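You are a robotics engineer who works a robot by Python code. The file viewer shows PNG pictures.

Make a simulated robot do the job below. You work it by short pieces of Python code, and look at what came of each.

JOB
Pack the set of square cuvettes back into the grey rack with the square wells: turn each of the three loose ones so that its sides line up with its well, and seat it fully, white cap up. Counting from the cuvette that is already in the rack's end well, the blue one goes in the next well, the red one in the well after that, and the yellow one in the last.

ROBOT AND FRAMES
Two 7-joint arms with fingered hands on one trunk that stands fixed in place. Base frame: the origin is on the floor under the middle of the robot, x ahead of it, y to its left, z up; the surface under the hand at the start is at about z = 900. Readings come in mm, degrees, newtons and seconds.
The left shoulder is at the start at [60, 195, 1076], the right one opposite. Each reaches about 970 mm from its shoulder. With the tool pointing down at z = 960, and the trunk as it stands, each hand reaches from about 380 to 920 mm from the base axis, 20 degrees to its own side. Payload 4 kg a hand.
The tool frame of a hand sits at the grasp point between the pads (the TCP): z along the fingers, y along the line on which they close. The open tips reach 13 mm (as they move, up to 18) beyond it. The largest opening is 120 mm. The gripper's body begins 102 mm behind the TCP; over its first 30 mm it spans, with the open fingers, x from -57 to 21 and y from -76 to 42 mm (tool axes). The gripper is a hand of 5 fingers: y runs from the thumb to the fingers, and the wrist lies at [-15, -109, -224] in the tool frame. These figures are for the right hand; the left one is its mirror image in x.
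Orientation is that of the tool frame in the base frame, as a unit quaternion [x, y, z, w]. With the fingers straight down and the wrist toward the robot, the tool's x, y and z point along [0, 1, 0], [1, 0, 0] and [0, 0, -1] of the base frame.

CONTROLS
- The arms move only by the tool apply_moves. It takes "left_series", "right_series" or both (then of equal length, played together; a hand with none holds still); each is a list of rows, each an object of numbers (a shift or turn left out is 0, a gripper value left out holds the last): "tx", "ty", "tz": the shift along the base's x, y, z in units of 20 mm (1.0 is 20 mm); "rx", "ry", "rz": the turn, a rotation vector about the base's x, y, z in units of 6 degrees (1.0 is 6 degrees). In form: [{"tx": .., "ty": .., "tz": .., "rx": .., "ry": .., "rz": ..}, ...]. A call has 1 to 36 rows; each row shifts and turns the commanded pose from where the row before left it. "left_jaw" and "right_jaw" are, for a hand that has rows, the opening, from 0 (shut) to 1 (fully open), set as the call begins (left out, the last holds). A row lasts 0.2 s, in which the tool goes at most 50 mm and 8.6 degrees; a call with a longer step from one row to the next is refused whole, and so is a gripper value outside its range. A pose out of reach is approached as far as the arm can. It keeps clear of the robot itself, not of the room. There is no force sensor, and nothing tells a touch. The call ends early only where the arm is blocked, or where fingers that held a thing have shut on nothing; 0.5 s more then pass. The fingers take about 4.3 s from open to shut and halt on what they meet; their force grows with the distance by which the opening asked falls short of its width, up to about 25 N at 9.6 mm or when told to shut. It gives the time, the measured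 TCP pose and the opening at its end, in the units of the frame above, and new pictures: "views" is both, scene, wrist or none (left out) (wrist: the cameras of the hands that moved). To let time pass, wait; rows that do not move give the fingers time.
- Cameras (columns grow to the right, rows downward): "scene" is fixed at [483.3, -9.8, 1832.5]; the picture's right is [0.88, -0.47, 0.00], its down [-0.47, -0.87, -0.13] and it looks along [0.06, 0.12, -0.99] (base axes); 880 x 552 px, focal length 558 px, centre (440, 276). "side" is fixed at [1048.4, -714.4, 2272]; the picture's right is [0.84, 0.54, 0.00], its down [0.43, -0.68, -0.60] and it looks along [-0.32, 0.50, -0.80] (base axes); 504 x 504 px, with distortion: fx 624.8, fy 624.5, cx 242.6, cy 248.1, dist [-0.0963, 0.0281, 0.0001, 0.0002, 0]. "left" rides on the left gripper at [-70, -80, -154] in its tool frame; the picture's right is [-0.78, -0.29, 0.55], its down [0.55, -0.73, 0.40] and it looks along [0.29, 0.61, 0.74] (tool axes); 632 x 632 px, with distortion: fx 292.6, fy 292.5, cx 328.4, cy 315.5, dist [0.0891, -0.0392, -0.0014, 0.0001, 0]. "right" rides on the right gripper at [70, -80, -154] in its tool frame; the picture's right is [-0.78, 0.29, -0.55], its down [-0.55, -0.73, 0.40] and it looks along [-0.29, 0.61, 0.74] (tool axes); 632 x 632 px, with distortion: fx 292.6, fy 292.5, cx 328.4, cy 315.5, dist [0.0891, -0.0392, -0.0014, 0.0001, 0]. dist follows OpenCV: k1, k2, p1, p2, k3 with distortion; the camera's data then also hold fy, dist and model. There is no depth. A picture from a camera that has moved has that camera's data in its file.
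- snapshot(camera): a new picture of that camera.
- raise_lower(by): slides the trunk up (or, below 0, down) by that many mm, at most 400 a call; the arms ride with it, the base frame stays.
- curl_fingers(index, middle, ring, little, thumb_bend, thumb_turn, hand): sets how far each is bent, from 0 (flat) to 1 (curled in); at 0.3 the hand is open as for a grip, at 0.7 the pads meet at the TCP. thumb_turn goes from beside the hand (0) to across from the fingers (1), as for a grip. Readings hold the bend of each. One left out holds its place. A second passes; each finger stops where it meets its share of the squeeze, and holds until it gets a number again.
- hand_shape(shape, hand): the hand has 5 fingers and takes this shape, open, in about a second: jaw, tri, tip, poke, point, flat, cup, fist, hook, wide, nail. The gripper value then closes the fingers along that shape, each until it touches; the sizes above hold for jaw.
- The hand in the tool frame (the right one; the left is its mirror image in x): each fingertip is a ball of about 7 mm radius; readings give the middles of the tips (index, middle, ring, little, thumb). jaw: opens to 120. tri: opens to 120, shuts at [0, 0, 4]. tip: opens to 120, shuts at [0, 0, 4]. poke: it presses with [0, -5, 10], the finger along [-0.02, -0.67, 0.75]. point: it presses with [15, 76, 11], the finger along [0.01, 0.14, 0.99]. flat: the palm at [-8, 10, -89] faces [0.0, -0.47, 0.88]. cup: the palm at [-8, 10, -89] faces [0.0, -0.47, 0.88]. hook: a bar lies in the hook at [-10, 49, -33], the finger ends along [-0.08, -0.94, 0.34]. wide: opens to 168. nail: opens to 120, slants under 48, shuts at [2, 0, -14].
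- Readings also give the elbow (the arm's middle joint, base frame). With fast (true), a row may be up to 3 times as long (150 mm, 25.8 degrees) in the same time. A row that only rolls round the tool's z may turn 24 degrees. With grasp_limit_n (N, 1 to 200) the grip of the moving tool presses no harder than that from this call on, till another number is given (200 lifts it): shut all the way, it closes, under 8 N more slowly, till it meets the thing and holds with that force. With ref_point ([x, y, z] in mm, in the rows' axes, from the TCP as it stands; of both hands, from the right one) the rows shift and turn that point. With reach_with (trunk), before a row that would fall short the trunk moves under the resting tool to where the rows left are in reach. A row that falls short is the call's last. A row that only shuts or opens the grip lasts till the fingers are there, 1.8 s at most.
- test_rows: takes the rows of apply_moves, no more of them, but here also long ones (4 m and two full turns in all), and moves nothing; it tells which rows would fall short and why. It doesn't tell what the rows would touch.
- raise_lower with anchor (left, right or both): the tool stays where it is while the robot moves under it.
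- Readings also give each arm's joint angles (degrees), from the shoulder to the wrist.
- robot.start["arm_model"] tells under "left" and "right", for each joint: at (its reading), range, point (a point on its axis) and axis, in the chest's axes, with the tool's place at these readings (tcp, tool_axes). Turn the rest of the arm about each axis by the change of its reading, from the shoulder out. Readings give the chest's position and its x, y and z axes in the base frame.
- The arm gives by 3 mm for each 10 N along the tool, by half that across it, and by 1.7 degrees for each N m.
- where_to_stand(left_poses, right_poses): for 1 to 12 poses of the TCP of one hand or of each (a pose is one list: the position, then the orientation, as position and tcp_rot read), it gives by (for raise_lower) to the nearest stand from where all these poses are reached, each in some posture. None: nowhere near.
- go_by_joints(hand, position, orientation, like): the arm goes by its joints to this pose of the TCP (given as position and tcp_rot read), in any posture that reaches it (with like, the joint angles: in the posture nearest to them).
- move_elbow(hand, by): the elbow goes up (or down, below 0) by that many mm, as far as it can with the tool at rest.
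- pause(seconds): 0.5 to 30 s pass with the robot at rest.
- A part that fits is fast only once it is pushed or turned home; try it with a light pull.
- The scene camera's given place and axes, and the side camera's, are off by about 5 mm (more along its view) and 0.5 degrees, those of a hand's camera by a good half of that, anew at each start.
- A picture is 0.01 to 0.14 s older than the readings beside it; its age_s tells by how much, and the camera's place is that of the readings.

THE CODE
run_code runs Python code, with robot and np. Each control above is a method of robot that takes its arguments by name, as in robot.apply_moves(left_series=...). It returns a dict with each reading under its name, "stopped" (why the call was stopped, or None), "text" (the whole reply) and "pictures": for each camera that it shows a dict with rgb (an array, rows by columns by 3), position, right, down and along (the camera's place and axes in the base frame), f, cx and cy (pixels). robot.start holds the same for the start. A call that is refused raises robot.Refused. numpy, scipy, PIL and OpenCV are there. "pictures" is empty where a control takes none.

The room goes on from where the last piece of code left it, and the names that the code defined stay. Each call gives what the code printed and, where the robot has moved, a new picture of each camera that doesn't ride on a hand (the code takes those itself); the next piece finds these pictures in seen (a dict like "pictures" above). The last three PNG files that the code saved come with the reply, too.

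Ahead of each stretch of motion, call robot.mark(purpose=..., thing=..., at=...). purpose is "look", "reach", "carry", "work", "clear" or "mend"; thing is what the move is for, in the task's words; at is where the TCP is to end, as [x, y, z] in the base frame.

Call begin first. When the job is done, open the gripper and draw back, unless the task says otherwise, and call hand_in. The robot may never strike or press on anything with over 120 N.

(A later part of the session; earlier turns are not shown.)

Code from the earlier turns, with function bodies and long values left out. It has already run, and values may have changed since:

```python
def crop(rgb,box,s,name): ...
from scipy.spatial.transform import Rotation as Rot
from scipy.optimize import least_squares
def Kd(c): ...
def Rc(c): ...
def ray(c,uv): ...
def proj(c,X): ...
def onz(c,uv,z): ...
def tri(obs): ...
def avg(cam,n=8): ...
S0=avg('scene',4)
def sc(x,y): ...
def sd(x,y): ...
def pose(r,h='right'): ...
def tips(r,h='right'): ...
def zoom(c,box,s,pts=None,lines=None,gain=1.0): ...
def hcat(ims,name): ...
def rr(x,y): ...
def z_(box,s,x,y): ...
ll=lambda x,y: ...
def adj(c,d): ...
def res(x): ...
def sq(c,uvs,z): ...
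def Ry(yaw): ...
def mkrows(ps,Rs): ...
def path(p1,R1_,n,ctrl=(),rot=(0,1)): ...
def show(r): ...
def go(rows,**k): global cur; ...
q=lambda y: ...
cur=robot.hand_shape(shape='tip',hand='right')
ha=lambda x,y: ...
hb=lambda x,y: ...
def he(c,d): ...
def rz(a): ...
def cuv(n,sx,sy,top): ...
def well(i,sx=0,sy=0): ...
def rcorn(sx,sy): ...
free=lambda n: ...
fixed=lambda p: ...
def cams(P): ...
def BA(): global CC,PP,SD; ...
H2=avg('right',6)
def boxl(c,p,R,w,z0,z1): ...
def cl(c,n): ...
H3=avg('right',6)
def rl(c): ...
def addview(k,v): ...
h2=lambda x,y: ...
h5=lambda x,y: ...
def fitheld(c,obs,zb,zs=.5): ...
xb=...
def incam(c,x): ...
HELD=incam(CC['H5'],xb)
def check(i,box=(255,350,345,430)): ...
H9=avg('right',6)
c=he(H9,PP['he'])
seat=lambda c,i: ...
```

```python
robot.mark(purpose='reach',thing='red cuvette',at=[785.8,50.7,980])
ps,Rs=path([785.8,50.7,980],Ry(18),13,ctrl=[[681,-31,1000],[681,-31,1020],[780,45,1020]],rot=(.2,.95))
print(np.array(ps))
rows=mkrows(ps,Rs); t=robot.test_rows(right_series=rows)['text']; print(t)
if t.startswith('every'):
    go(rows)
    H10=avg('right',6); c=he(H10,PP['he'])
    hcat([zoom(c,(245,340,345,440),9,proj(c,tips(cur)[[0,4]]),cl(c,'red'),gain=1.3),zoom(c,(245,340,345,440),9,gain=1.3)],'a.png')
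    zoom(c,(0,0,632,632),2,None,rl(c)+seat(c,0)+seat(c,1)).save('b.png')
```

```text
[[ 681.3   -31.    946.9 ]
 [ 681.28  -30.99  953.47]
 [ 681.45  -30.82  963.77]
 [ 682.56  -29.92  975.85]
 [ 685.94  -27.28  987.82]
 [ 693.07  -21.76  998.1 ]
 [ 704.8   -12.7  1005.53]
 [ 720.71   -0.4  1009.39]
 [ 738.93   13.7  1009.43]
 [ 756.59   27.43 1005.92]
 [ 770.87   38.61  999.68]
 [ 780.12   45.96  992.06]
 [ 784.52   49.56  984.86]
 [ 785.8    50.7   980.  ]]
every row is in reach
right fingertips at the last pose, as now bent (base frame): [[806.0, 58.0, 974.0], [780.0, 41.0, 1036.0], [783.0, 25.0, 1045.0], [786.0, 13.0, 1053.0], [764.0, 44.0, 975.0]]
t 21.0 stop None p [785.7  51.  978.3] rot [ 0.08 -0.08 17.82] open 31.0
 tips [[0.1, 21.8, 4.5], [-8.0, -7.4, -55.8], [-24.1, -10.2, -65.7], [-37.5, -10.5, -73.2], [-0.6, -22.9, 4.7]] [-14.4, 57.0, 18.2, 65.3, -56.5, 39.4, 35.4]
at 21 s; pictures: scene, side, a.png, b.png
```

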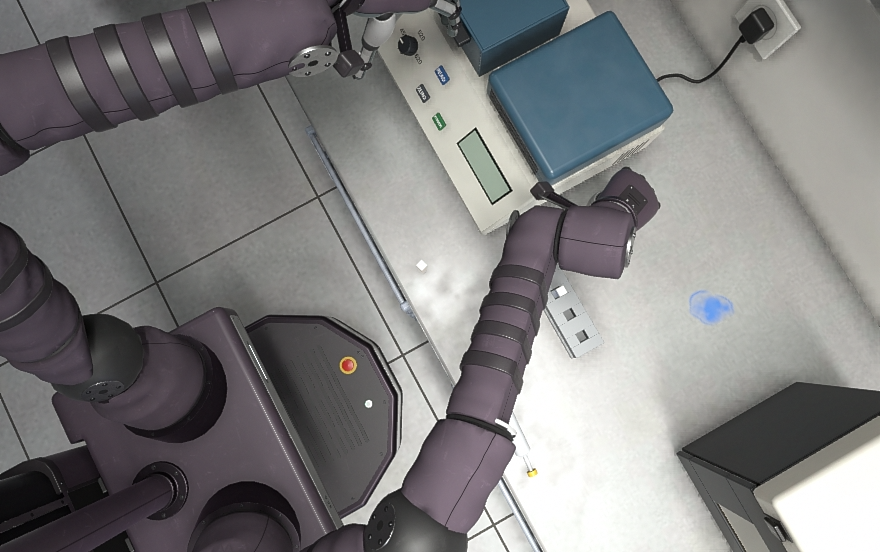

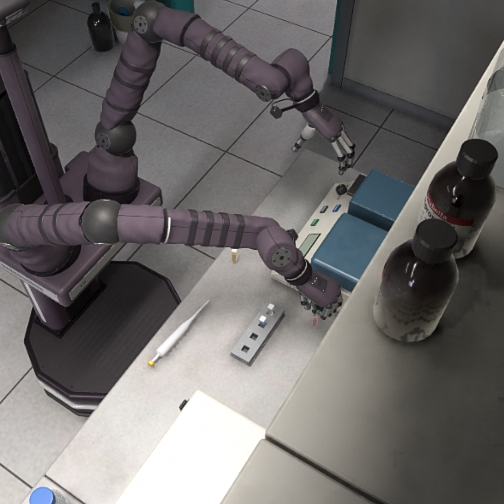

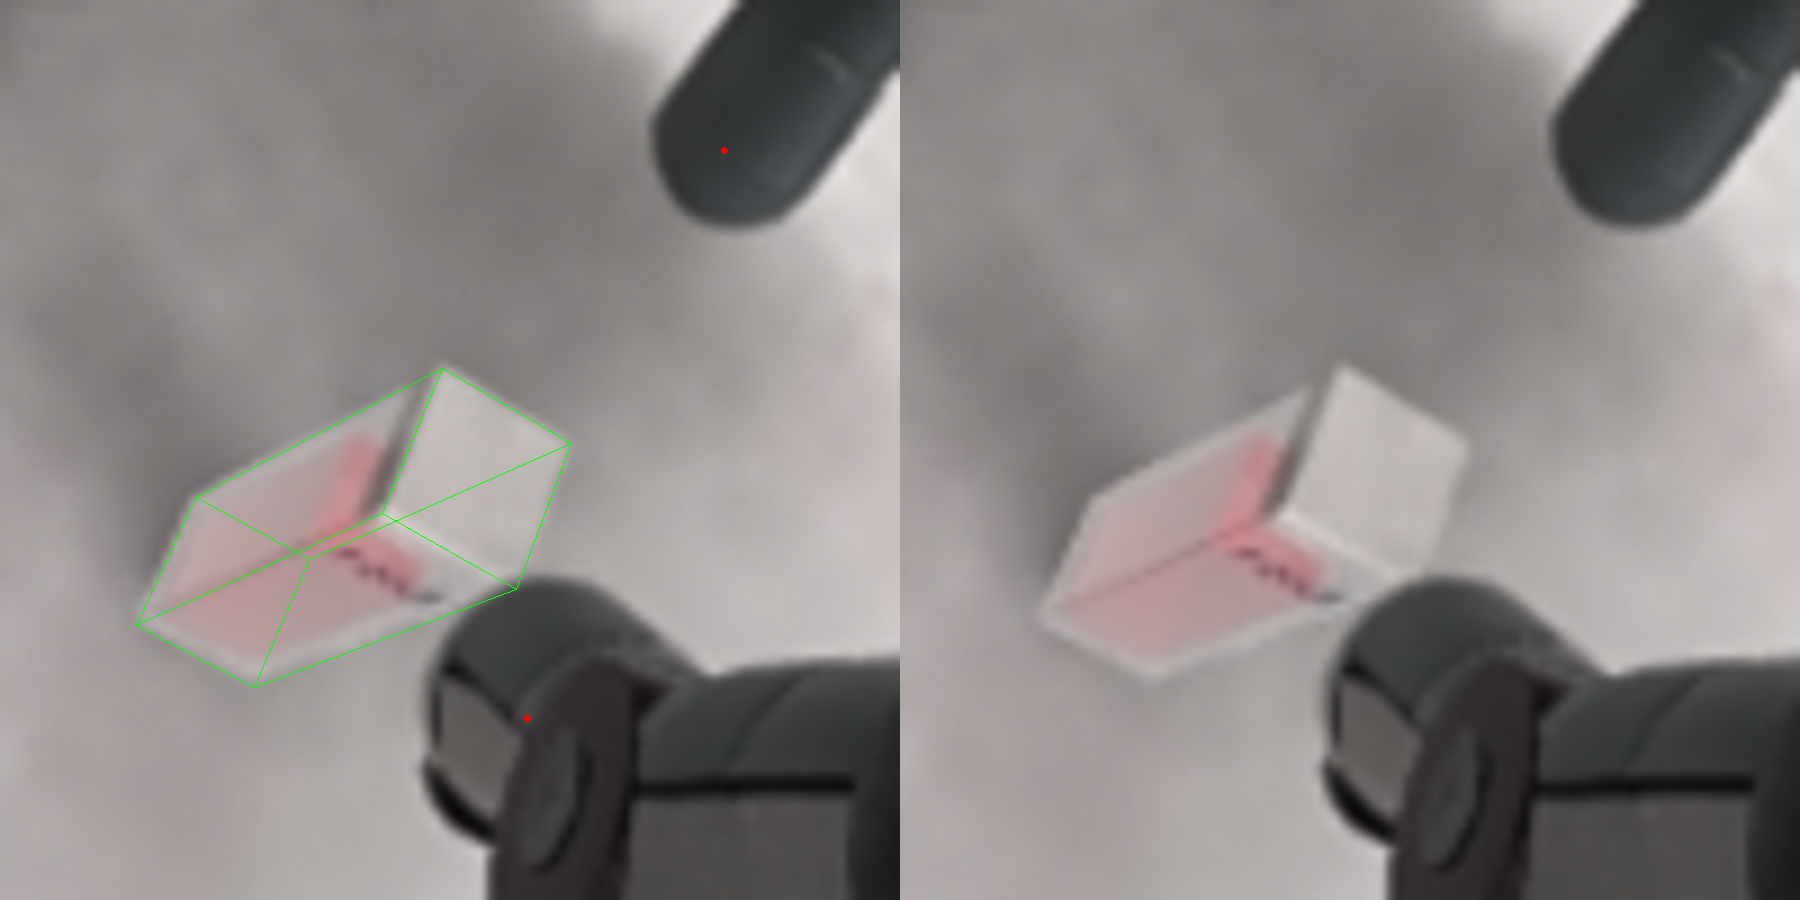

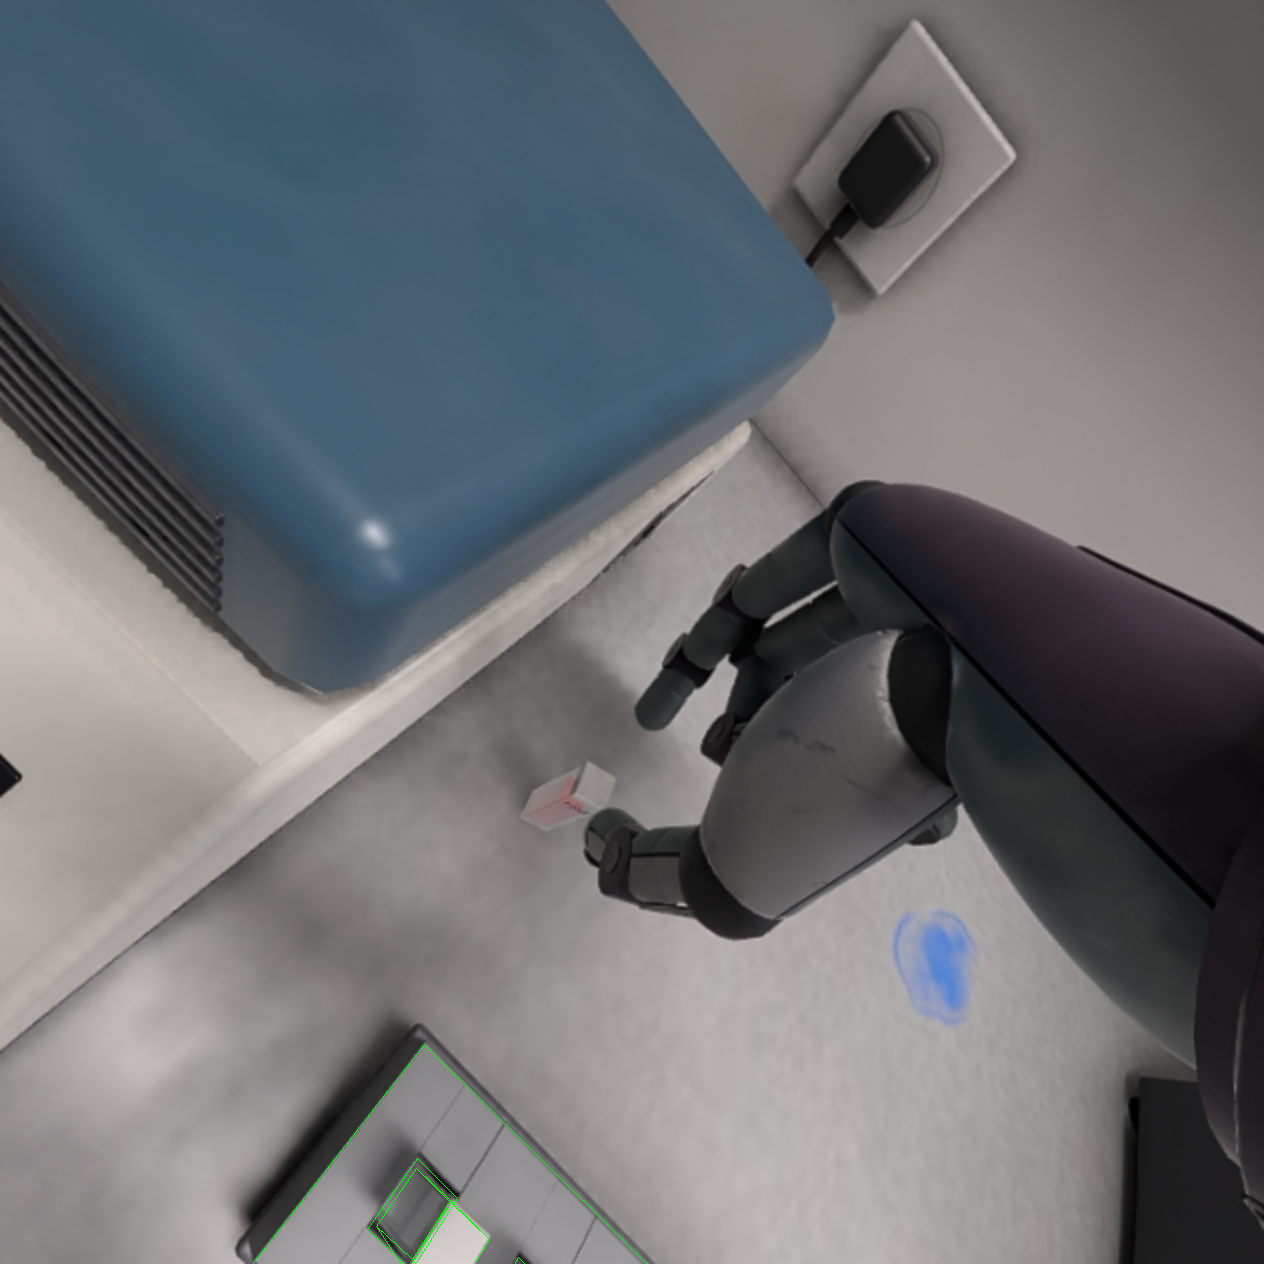

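```python
robot.mark(purpose='reach',thing='red cuvette',at=[786,50.8,943])
go(mkrows(*path([786,50.8,943],Ry(17.8),5)))
H11=avg('right',6); c=he(H11,PP['he'])
hcat([zoom(c,(260,335,360,435),9,proj(c,tips(cur)[[0,4]]),cl(c,'red'),gain=1.3),zoom(H2,(260,335,360,435),9,gain=1.3)],'a.png')
```

```text
t 22.4 stop None p [785.4  52.4 943.7] rot [ 0.08 -0.08 17.82] open 31.0
 tips [[0.1, 21.8, 4.5], [-8.0, -7.4, -55.8], [-24.1, -10.2, -65.7], [-37.5, -10.5, -73.2], [-0.6, -22.9, 4.7]] [-14.6, 58.4, 15.1, 67.9, -58.0, 34.8, 38.5]
at 22 s; pictures: scene, side, a.png
```

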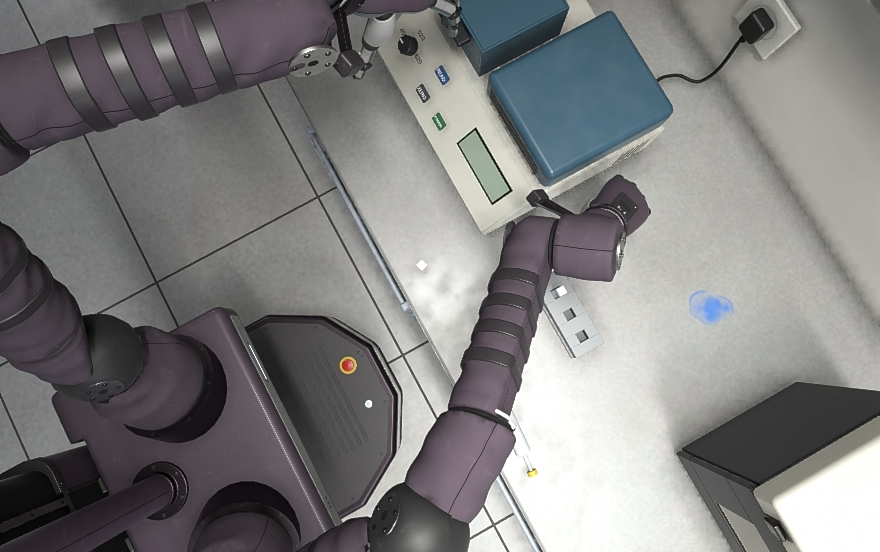

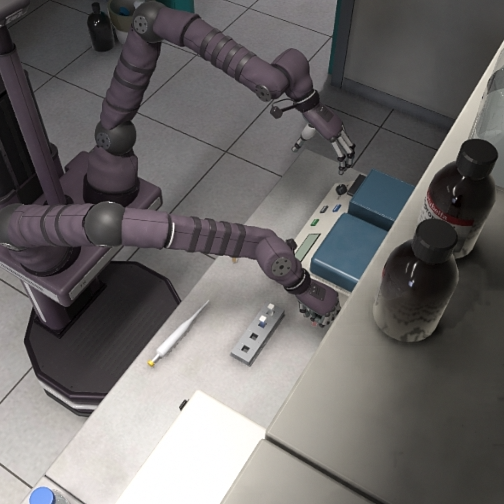

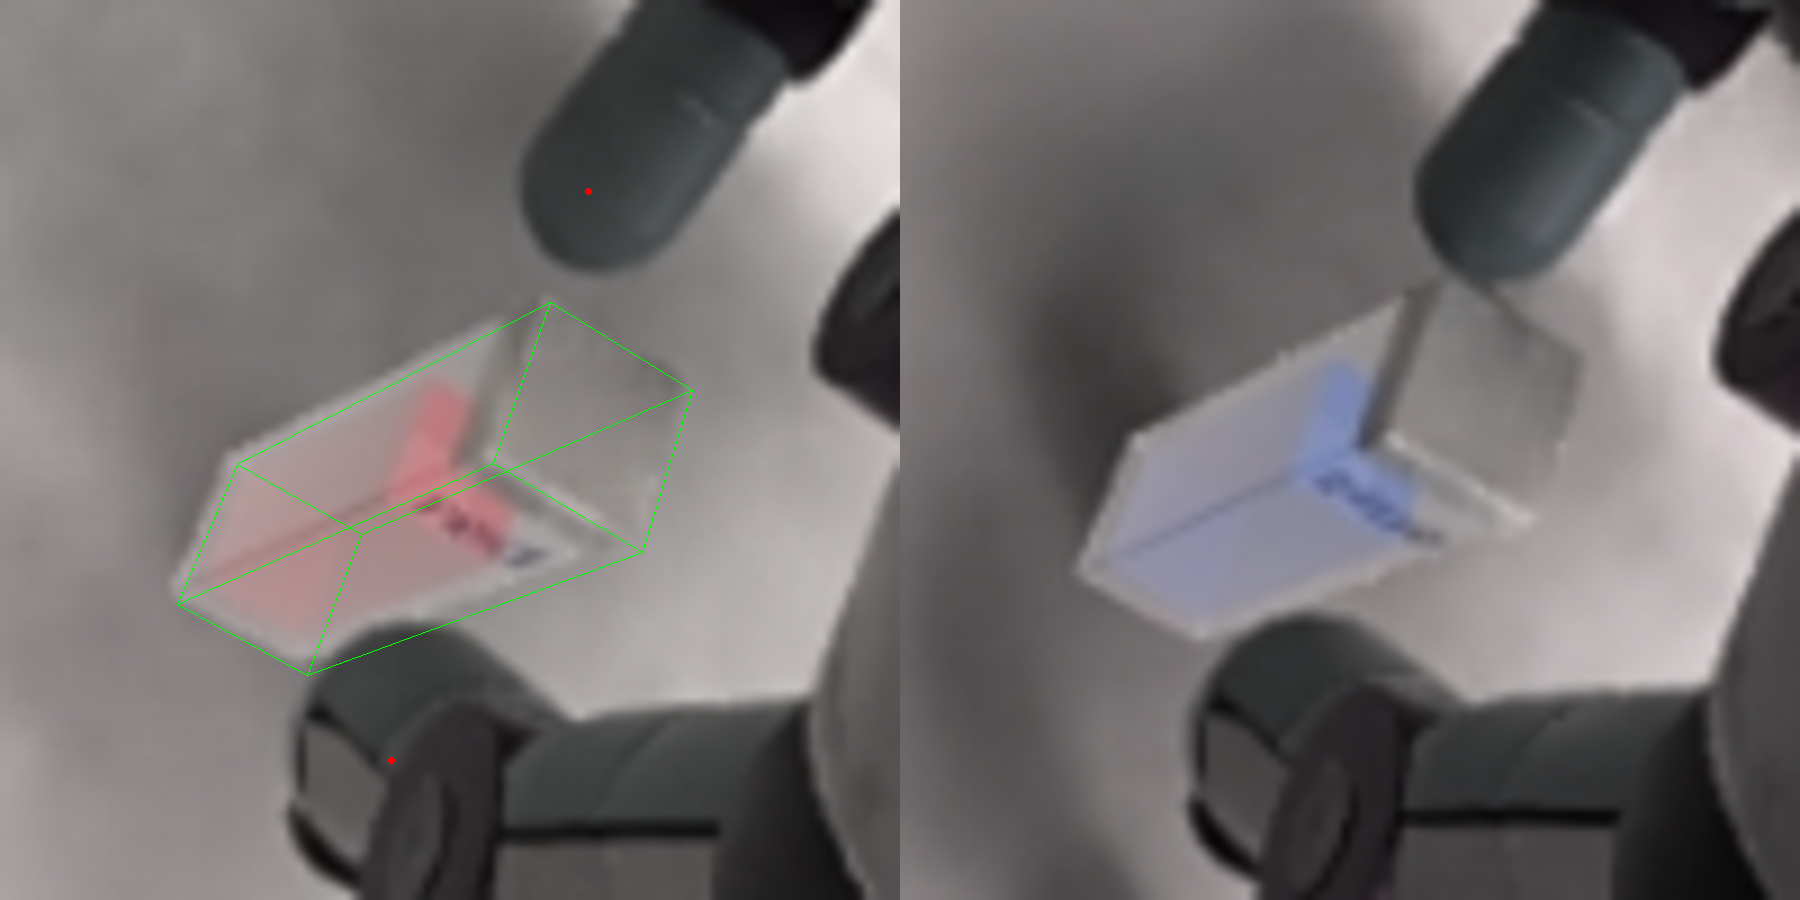

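```python
go([{}],right_jaw=0.0,grasp_limit_n=7)
H12=avg('right',6); H12r=cur; c=he(H12,PP['he'])
hcat([zoom(c,(260,335,360,435),9,None,cl(c,'red'),gain=1.3),zoom(H3,(260,335,360,435),9,gain=1.3)],'a.png')
```

```text
t 24.3 stop None p [785.4  52.5 943.6] rot [ 0.08 -0.08 17.82] open 6.9
 tips [[-0.4, 10.0, 4.8], [-8.0, -6.3, -65.1], [-24.0, -9.4, -74.2], [-36.2, -9.2, -79.4], [0.6, -13.0, 3.5]] [-14.6, 58.4, 15.1, 67.9, -58.1, 34.8, 38.6]
at 24 s; pictures: scene, side, a.png
```

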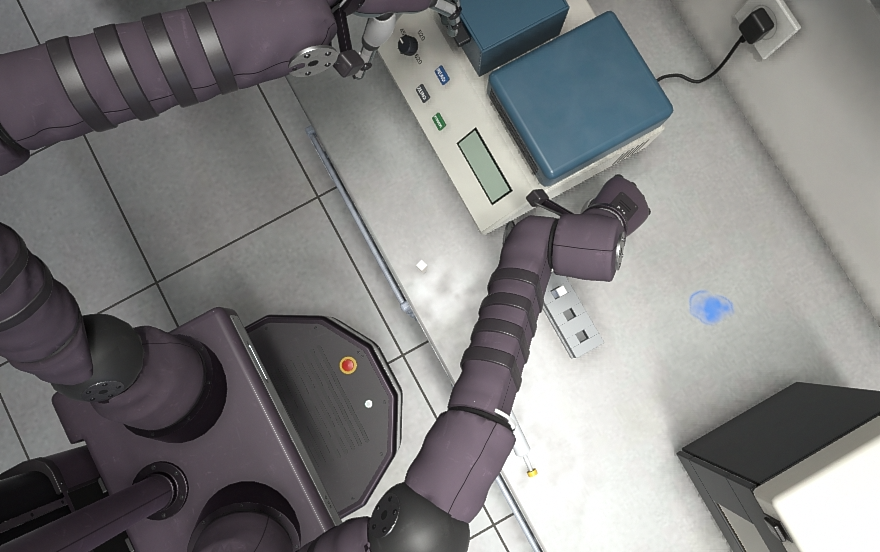

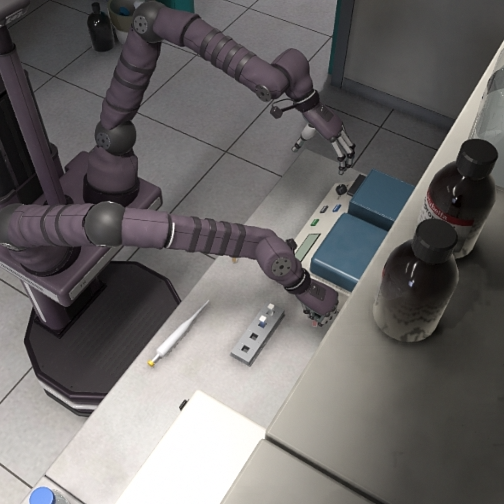

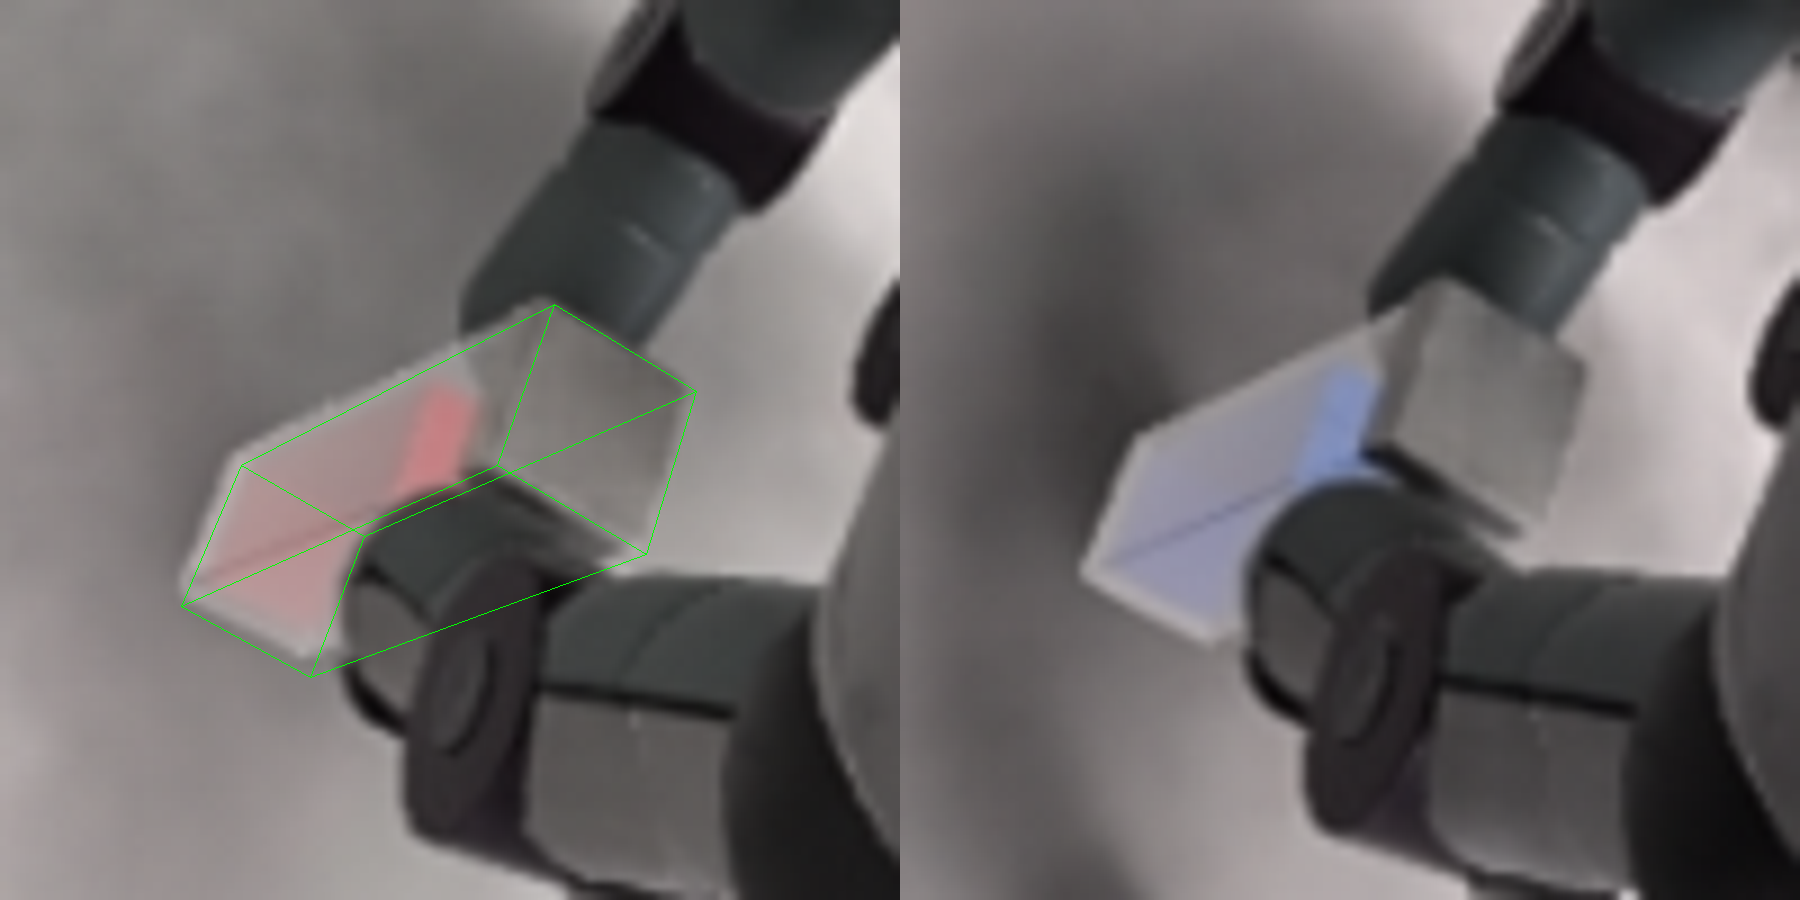

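```python
robot.mark(purpose='carry',thing='red cuvette',at=[681.5,-69.8,974])
go(mkrows(*path([681.5,-69.8,974],Ry(0),15,ctrl=[[785.4,52.5,1005],[775,-55,1015],[692,-70,1010]],rot=(.1,.9))))
H13=avg('right',6); H13r=cur; c=he(H13,PP['he'])
zoom(c,(255,345,345,425),14,gain=1.4).save('a.png')
zoom(c,(130,250,390,500),5,None,rl(c),gain=1.2).save('b.png')
```

```text
t 27.9 stop None p [682.5 -72.3 976.2] rot [-0.08  0.41  0.  ] open 8.0
 tips [[-0.4, 10.0, 4.8], [-7.8, -5.3, -70.1], [-24.1, -6.5, -78.9], [-37.4, -6.6, -83.4], [1.2, -12.6, 2.8]] [-20.0, 32.7, -2.7, 105.4, -71.0, 26.7, 72.8]
at 28 s; pictures: scene, side, a.png, b.png
```

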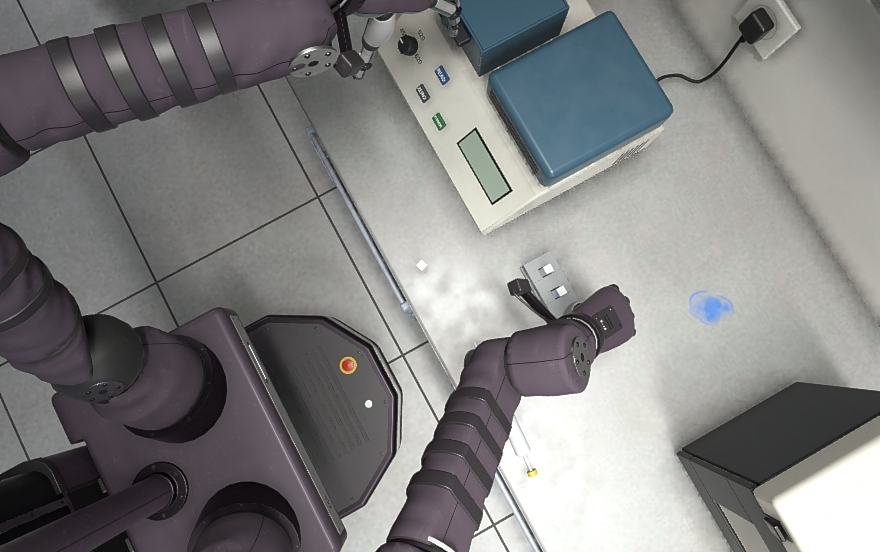

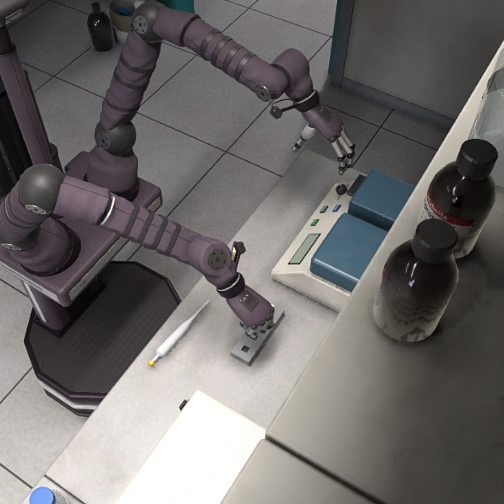

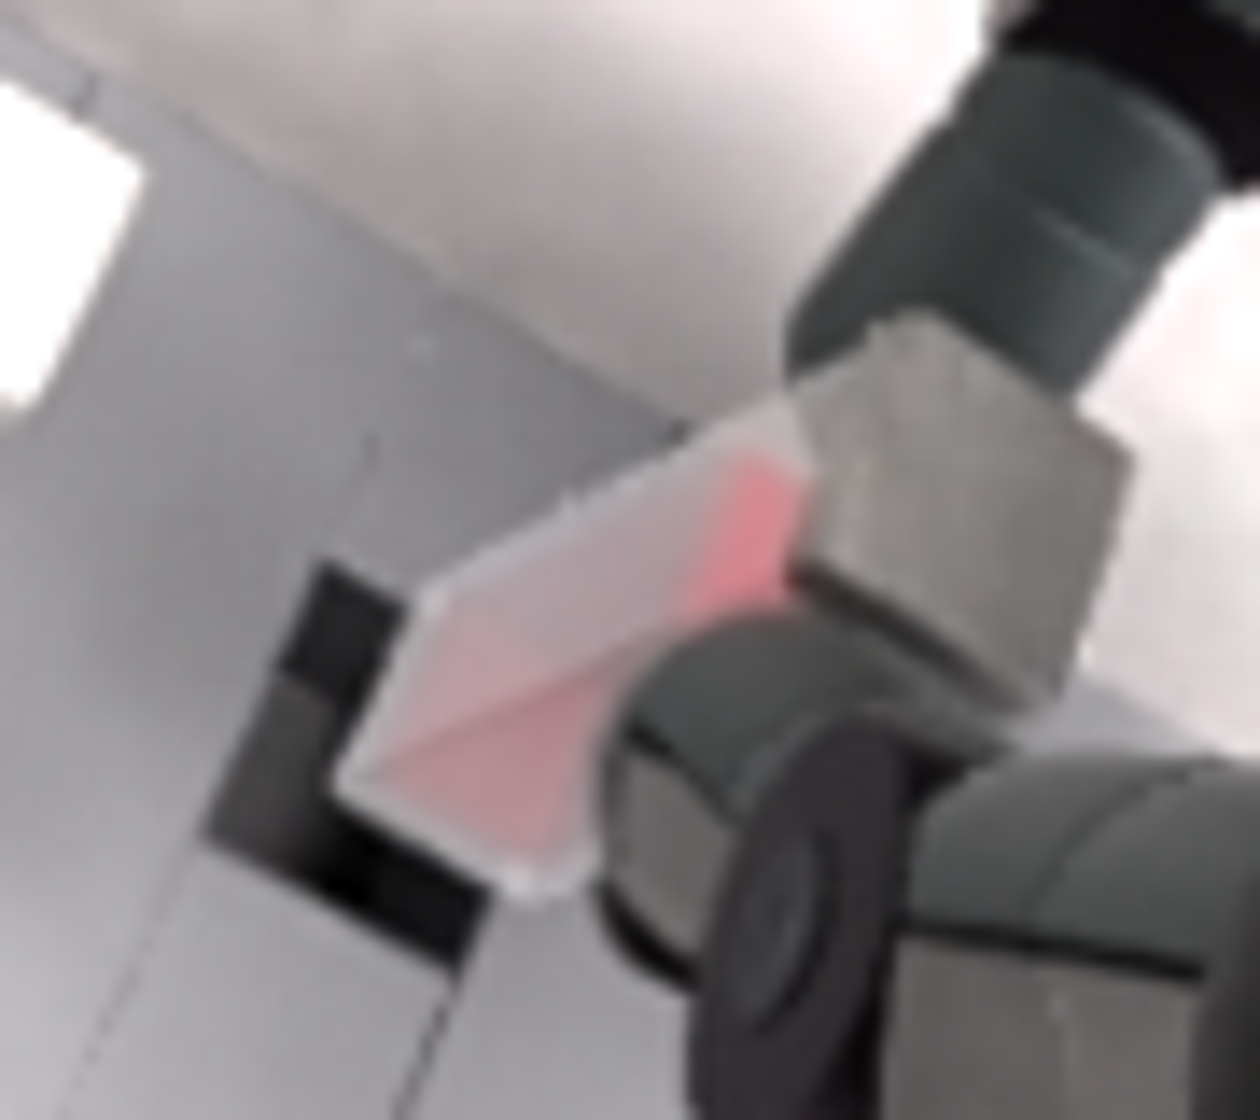

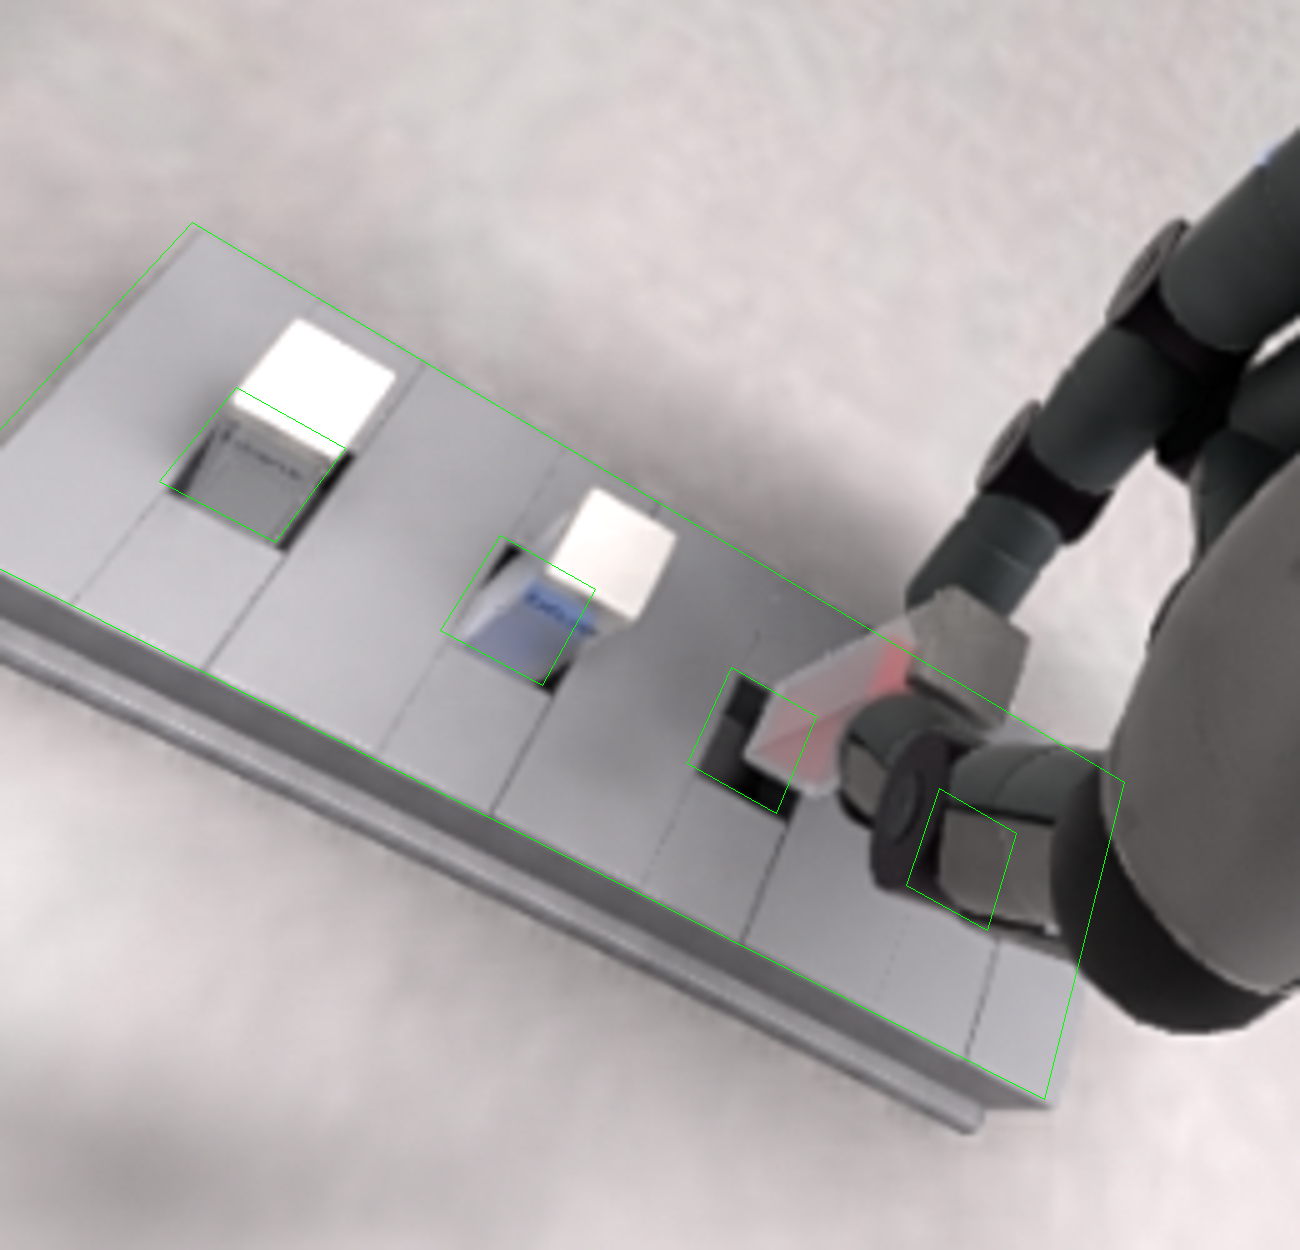

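```python
k=lambda x,y:z_((255,345),14,x,y)
def fitwell(c,obs):
    r=PP['rack']
    s=least_squares(lambda x:(proj(c,[np.r_[x,r[2]]+[sx*r[5]/2,sy*r[5]/2,0] for sx,sy,u in obs])-np.array([o[2] for o in obs])).ravel(),pose(cur)[0][:2]); print('well',s.x,s.fun); return np.r_[s.x,r[2]]
off=pose(H12r)[0][2]-PP['dim'][0]
xb=fitheld(c,[(1,1,1,k(917,305)),(1,-1,1,k(1138,452)),(-1,-1,1,k(1058,700)),(-1,1,1,k(824,556)),(1,1,0,k(420,585)),(-1,1,0,k(328,794)),(-1,-1,0,k(528,905))],pose(cur)[0][2]-off)
w=fitwell(c,[(1,1,k(324,557)),(-1,1,k(198,834)),(-1,-1,k(458,975))]); print(w-xb[:3])
HELD=incam(c,xb)
Sn=avg('scene',2)
hcat([zoom(S0,(510,240,600,320),9),zoom(Sn,(510,240,600,320),9)],'a.png')
```

```text
held [679.58 -72.84 932.39  -0.17   1.39  -0.61] [0.24 0.23 0.47 0.24 0.24 0.62] 2.775452972422216
well [680.13 -72.33] [ 0.09  0.43  0.28 -0.06 -0.4  -0.33]
[ 0.55  0.51 -9.83]
at 28 s; pictures: a.png
```

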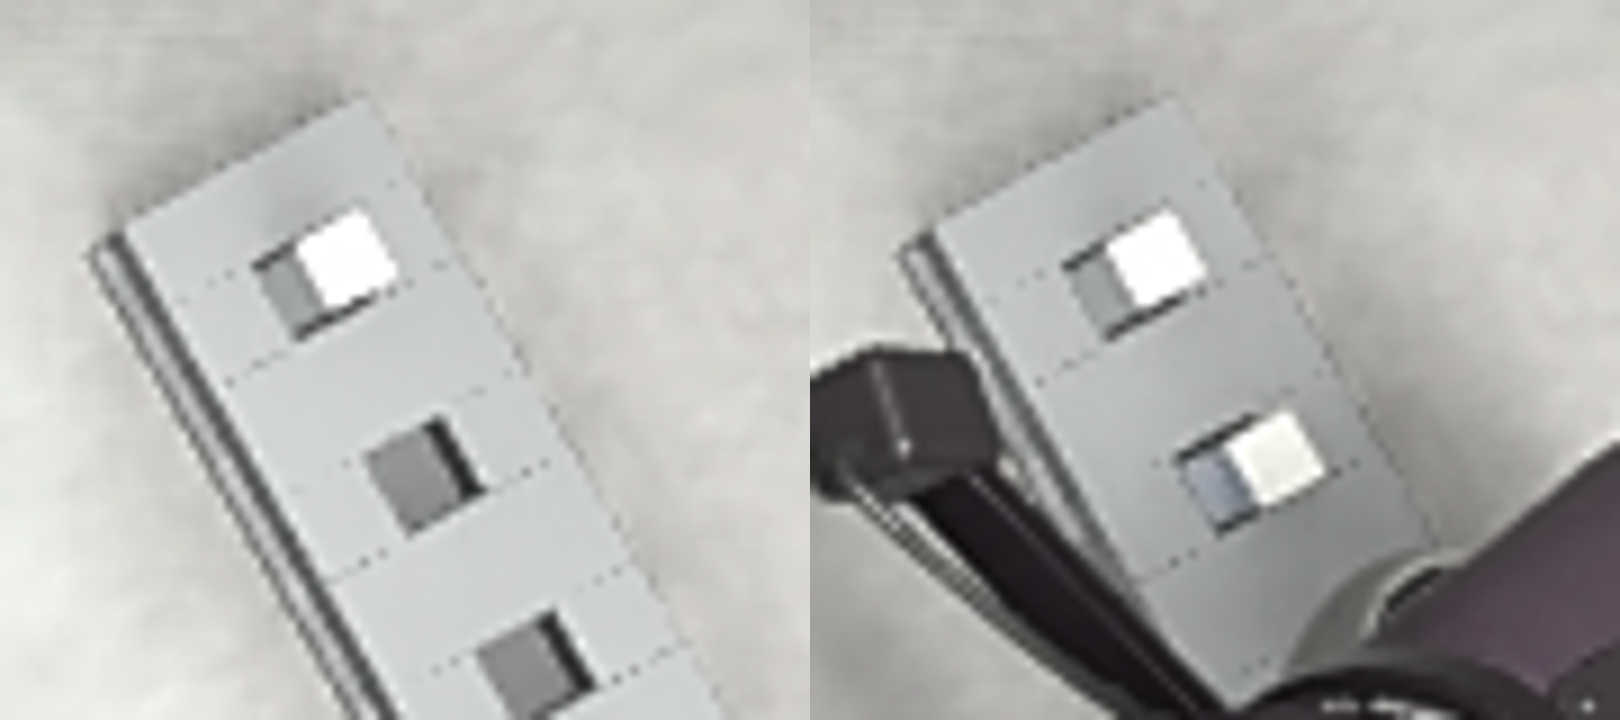

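```python
go(mkrows(*path(pose(cur)[0]+[-.1,.5,-7.5],Rot.from_rotvec(np.radians([0,-.9,.4])).as_matrix()@pose(cur)[1],3)))
H14,p=check(2)
zoom(H14,(255,345,345,425),14,gain=1.4).save('b.png')
```

```text
t 28.8 stop None p [681.4 -71.2 967.7] rot [ 0.   -0.49  0.49] open 8.0
 tips [[-0.4, 10.0, 4.8], [-7.8, -5.3, -70.1], [-24.1, -6.5, -78.9], [-37.4, -6.6, -83.4], [1.2, -12.6, 2.8]] [-20.8, 32.9, -4.7, 106.8, -74.6, 24.4, 76.2]
foot [680.11 -71.85 925.64] to well [ 0.43  1.45 -3.09] rot [-0.02  0.71 -0.2 ]
at 29 s; pictures: scene, side, a.png, b.png
```

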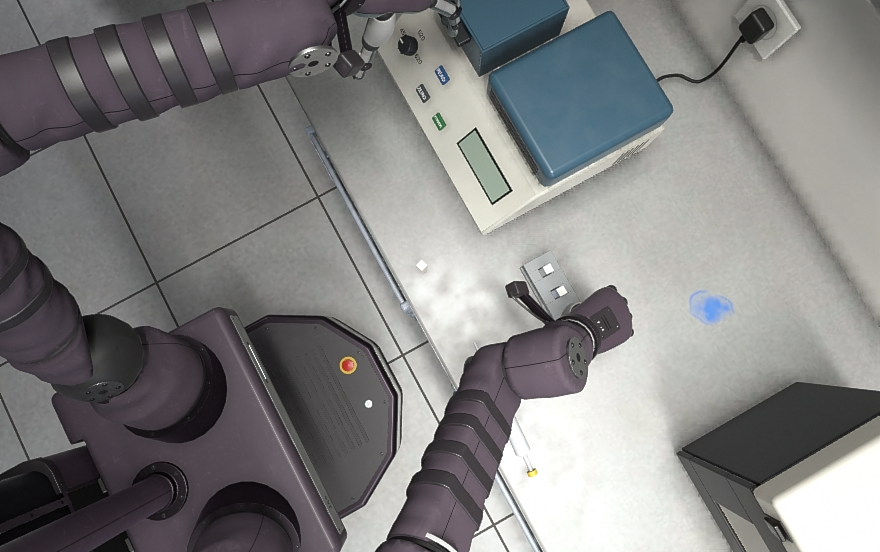

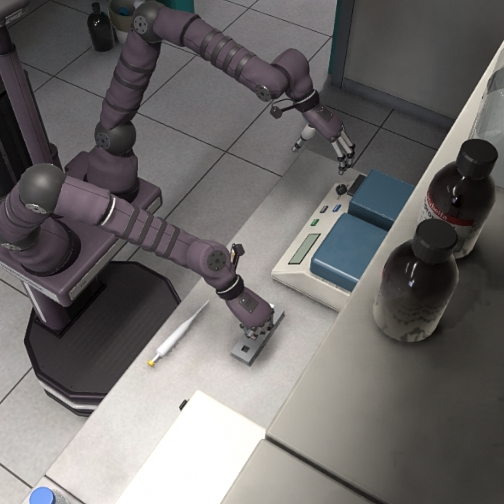

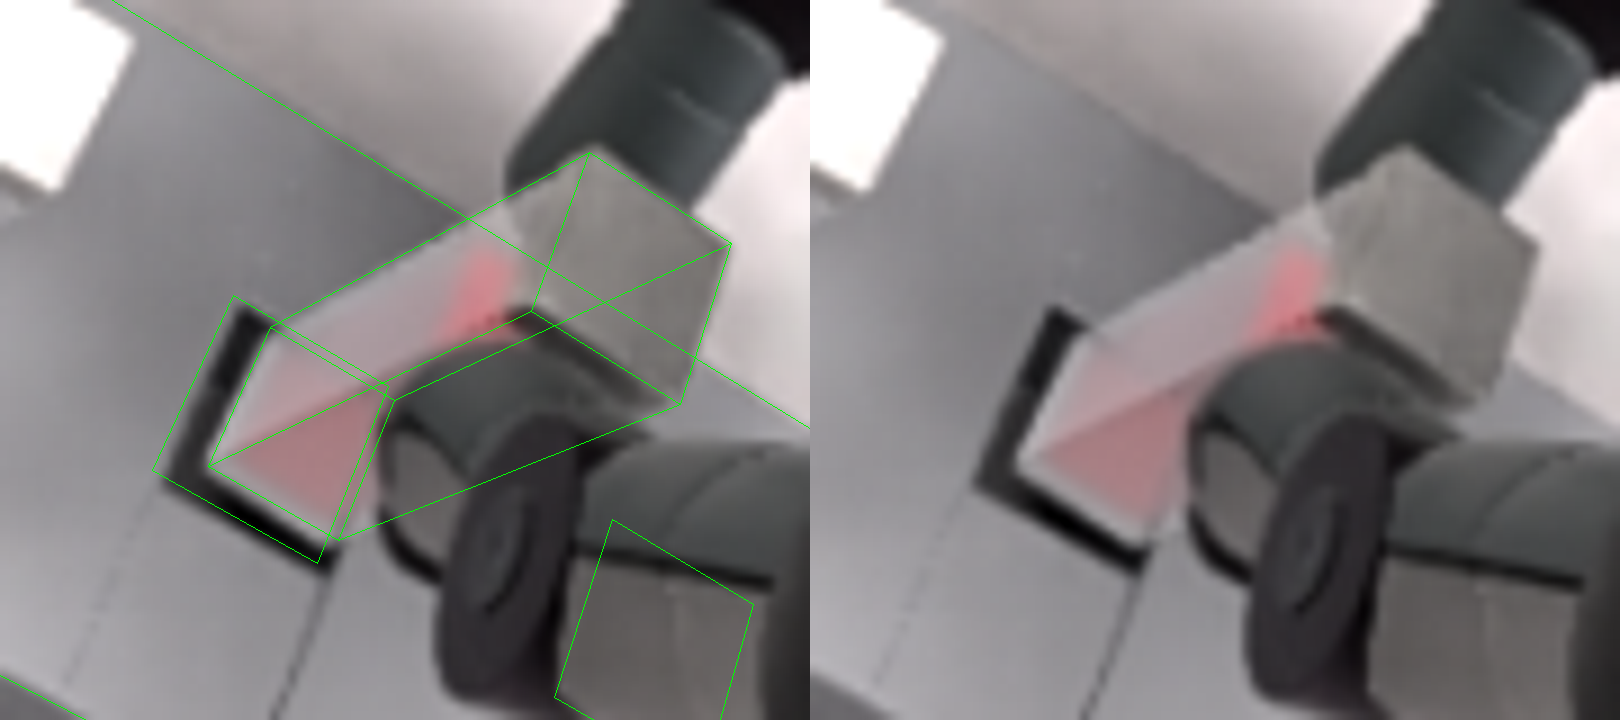

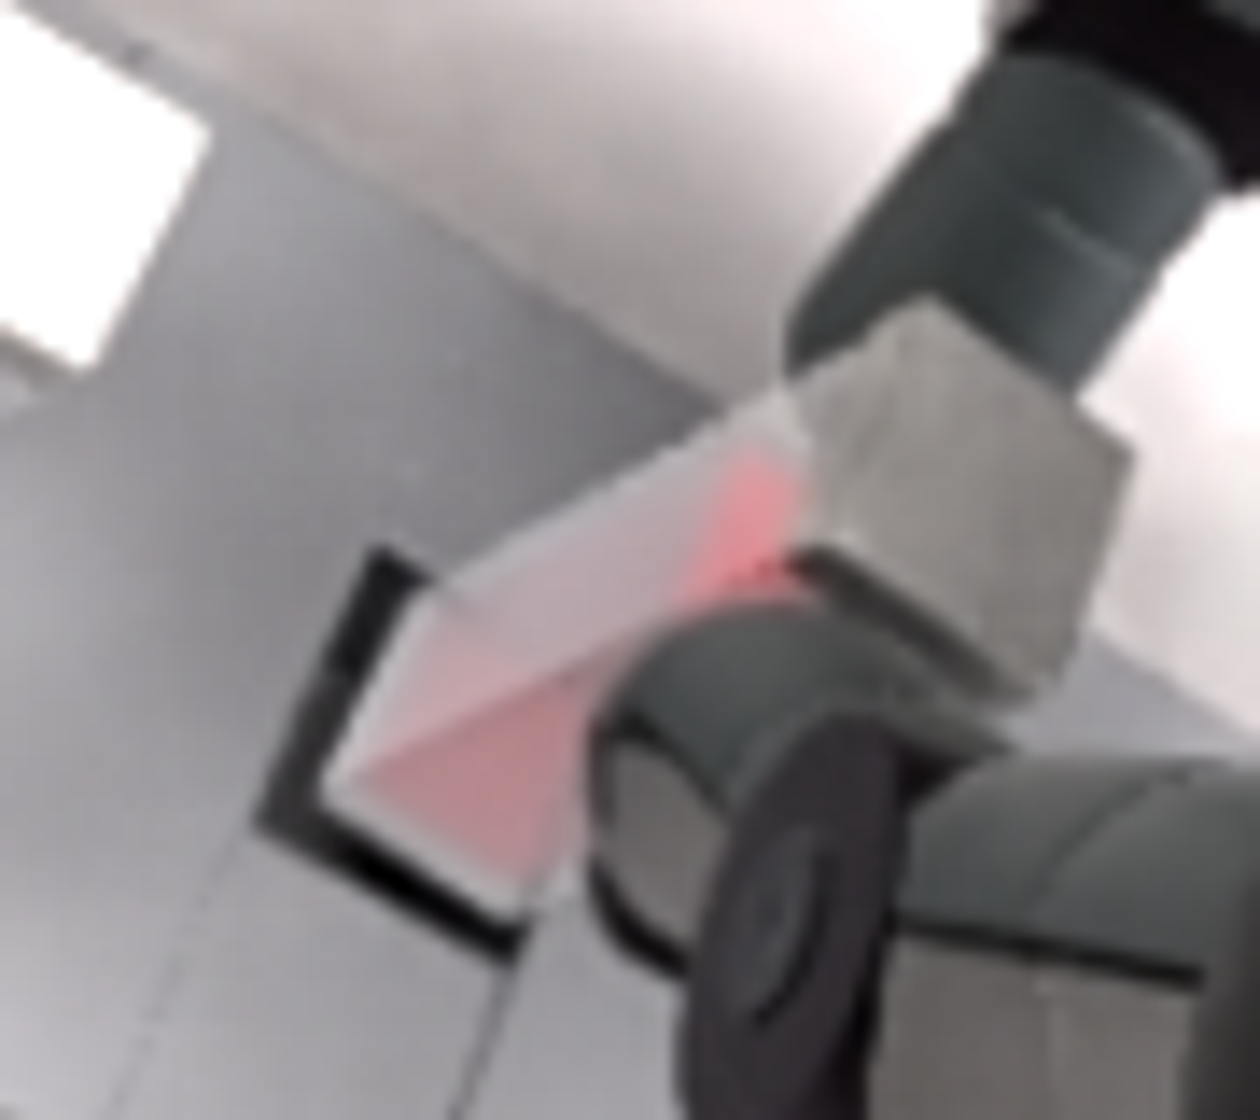

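```python
c=he(H14,PP['he'])
xb=fitheld(c,[(1,1,1,k(925,290)),(1,-1,1,k(1138,452)),(-1,-1,1,k(1058,690)),(-1,1,1,k(828,535)),(1,1,0,k(416,596)),(-1,1,0,k(316,800)),(-1,-1,0,k(516,922))],pose(cur)[0][2]-off)
w=fitwell(c,[(1,1,k(378,541)),(-1,1,k(250,824)),(-1,-1,k(513,968))]); print(w-xb[:3])
HELD=incam(c,xb)
H15=avg('right',4)
hcat([zoom(h,(270,355,345,420),8,gain=1.4) for h in (H13,H14,H15)],'a.png')
```

```text
held [679.84 -72.2  924.11   0.31   2.65  -2.61] [0.24 0.23 0.47 0.24 0.25 0.63] 2.174284297597514
well [680.09 -71.59] [-0.01  0.46  0.27 -0.17 -0.3  -0.25]
[ 0.24  0.61 -1.56]
at 29 s; pictures: a.png
```

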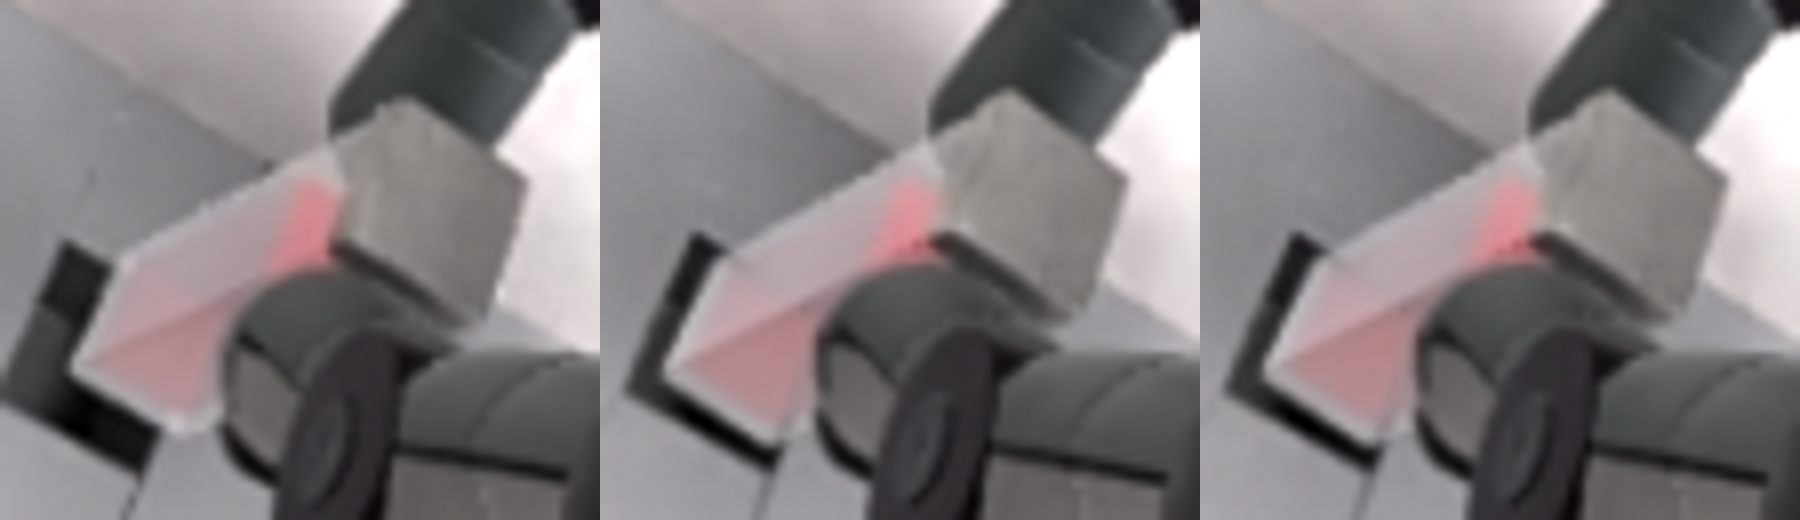

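```python
go([dict(tx=.5/20,ty=.6/20,tz=-1/20,rz=1/6),dict(tz=-3.5/20,ry=-.7/6,rz=.7/6),dict(tz=-3.5/20,ry=-.8/6,rz=.5/6)],ref_point=[-1.5,-1,-43.5])
H16,p=check(2)
zoom(H16,(255,345,345,425),14,gain=1.4).save('b.png')
```

```text
t 29.8 stop None p [681.1 -68.5 959.9] rot [-0.08 -2.19  2.68] open 8.0
 tips [[-0.4, 10.0, 4.8], [-7.8, -5.3, -70.1], [-24.1, -6.5, -78.9], [-37.4, -6.6, -83.4], [0.4, -12.2, 3.2]] [-22.2, 32.9, -8.2, 109.2, -82.8, 20.0, 82.6]
foot [680.51 -70.54 914.2 ] to well [0.03 0.14 8.35] rot [ 0.07  1.01 -0.46]
at 30 s; pictures: scene, side, a.png, b.png
```

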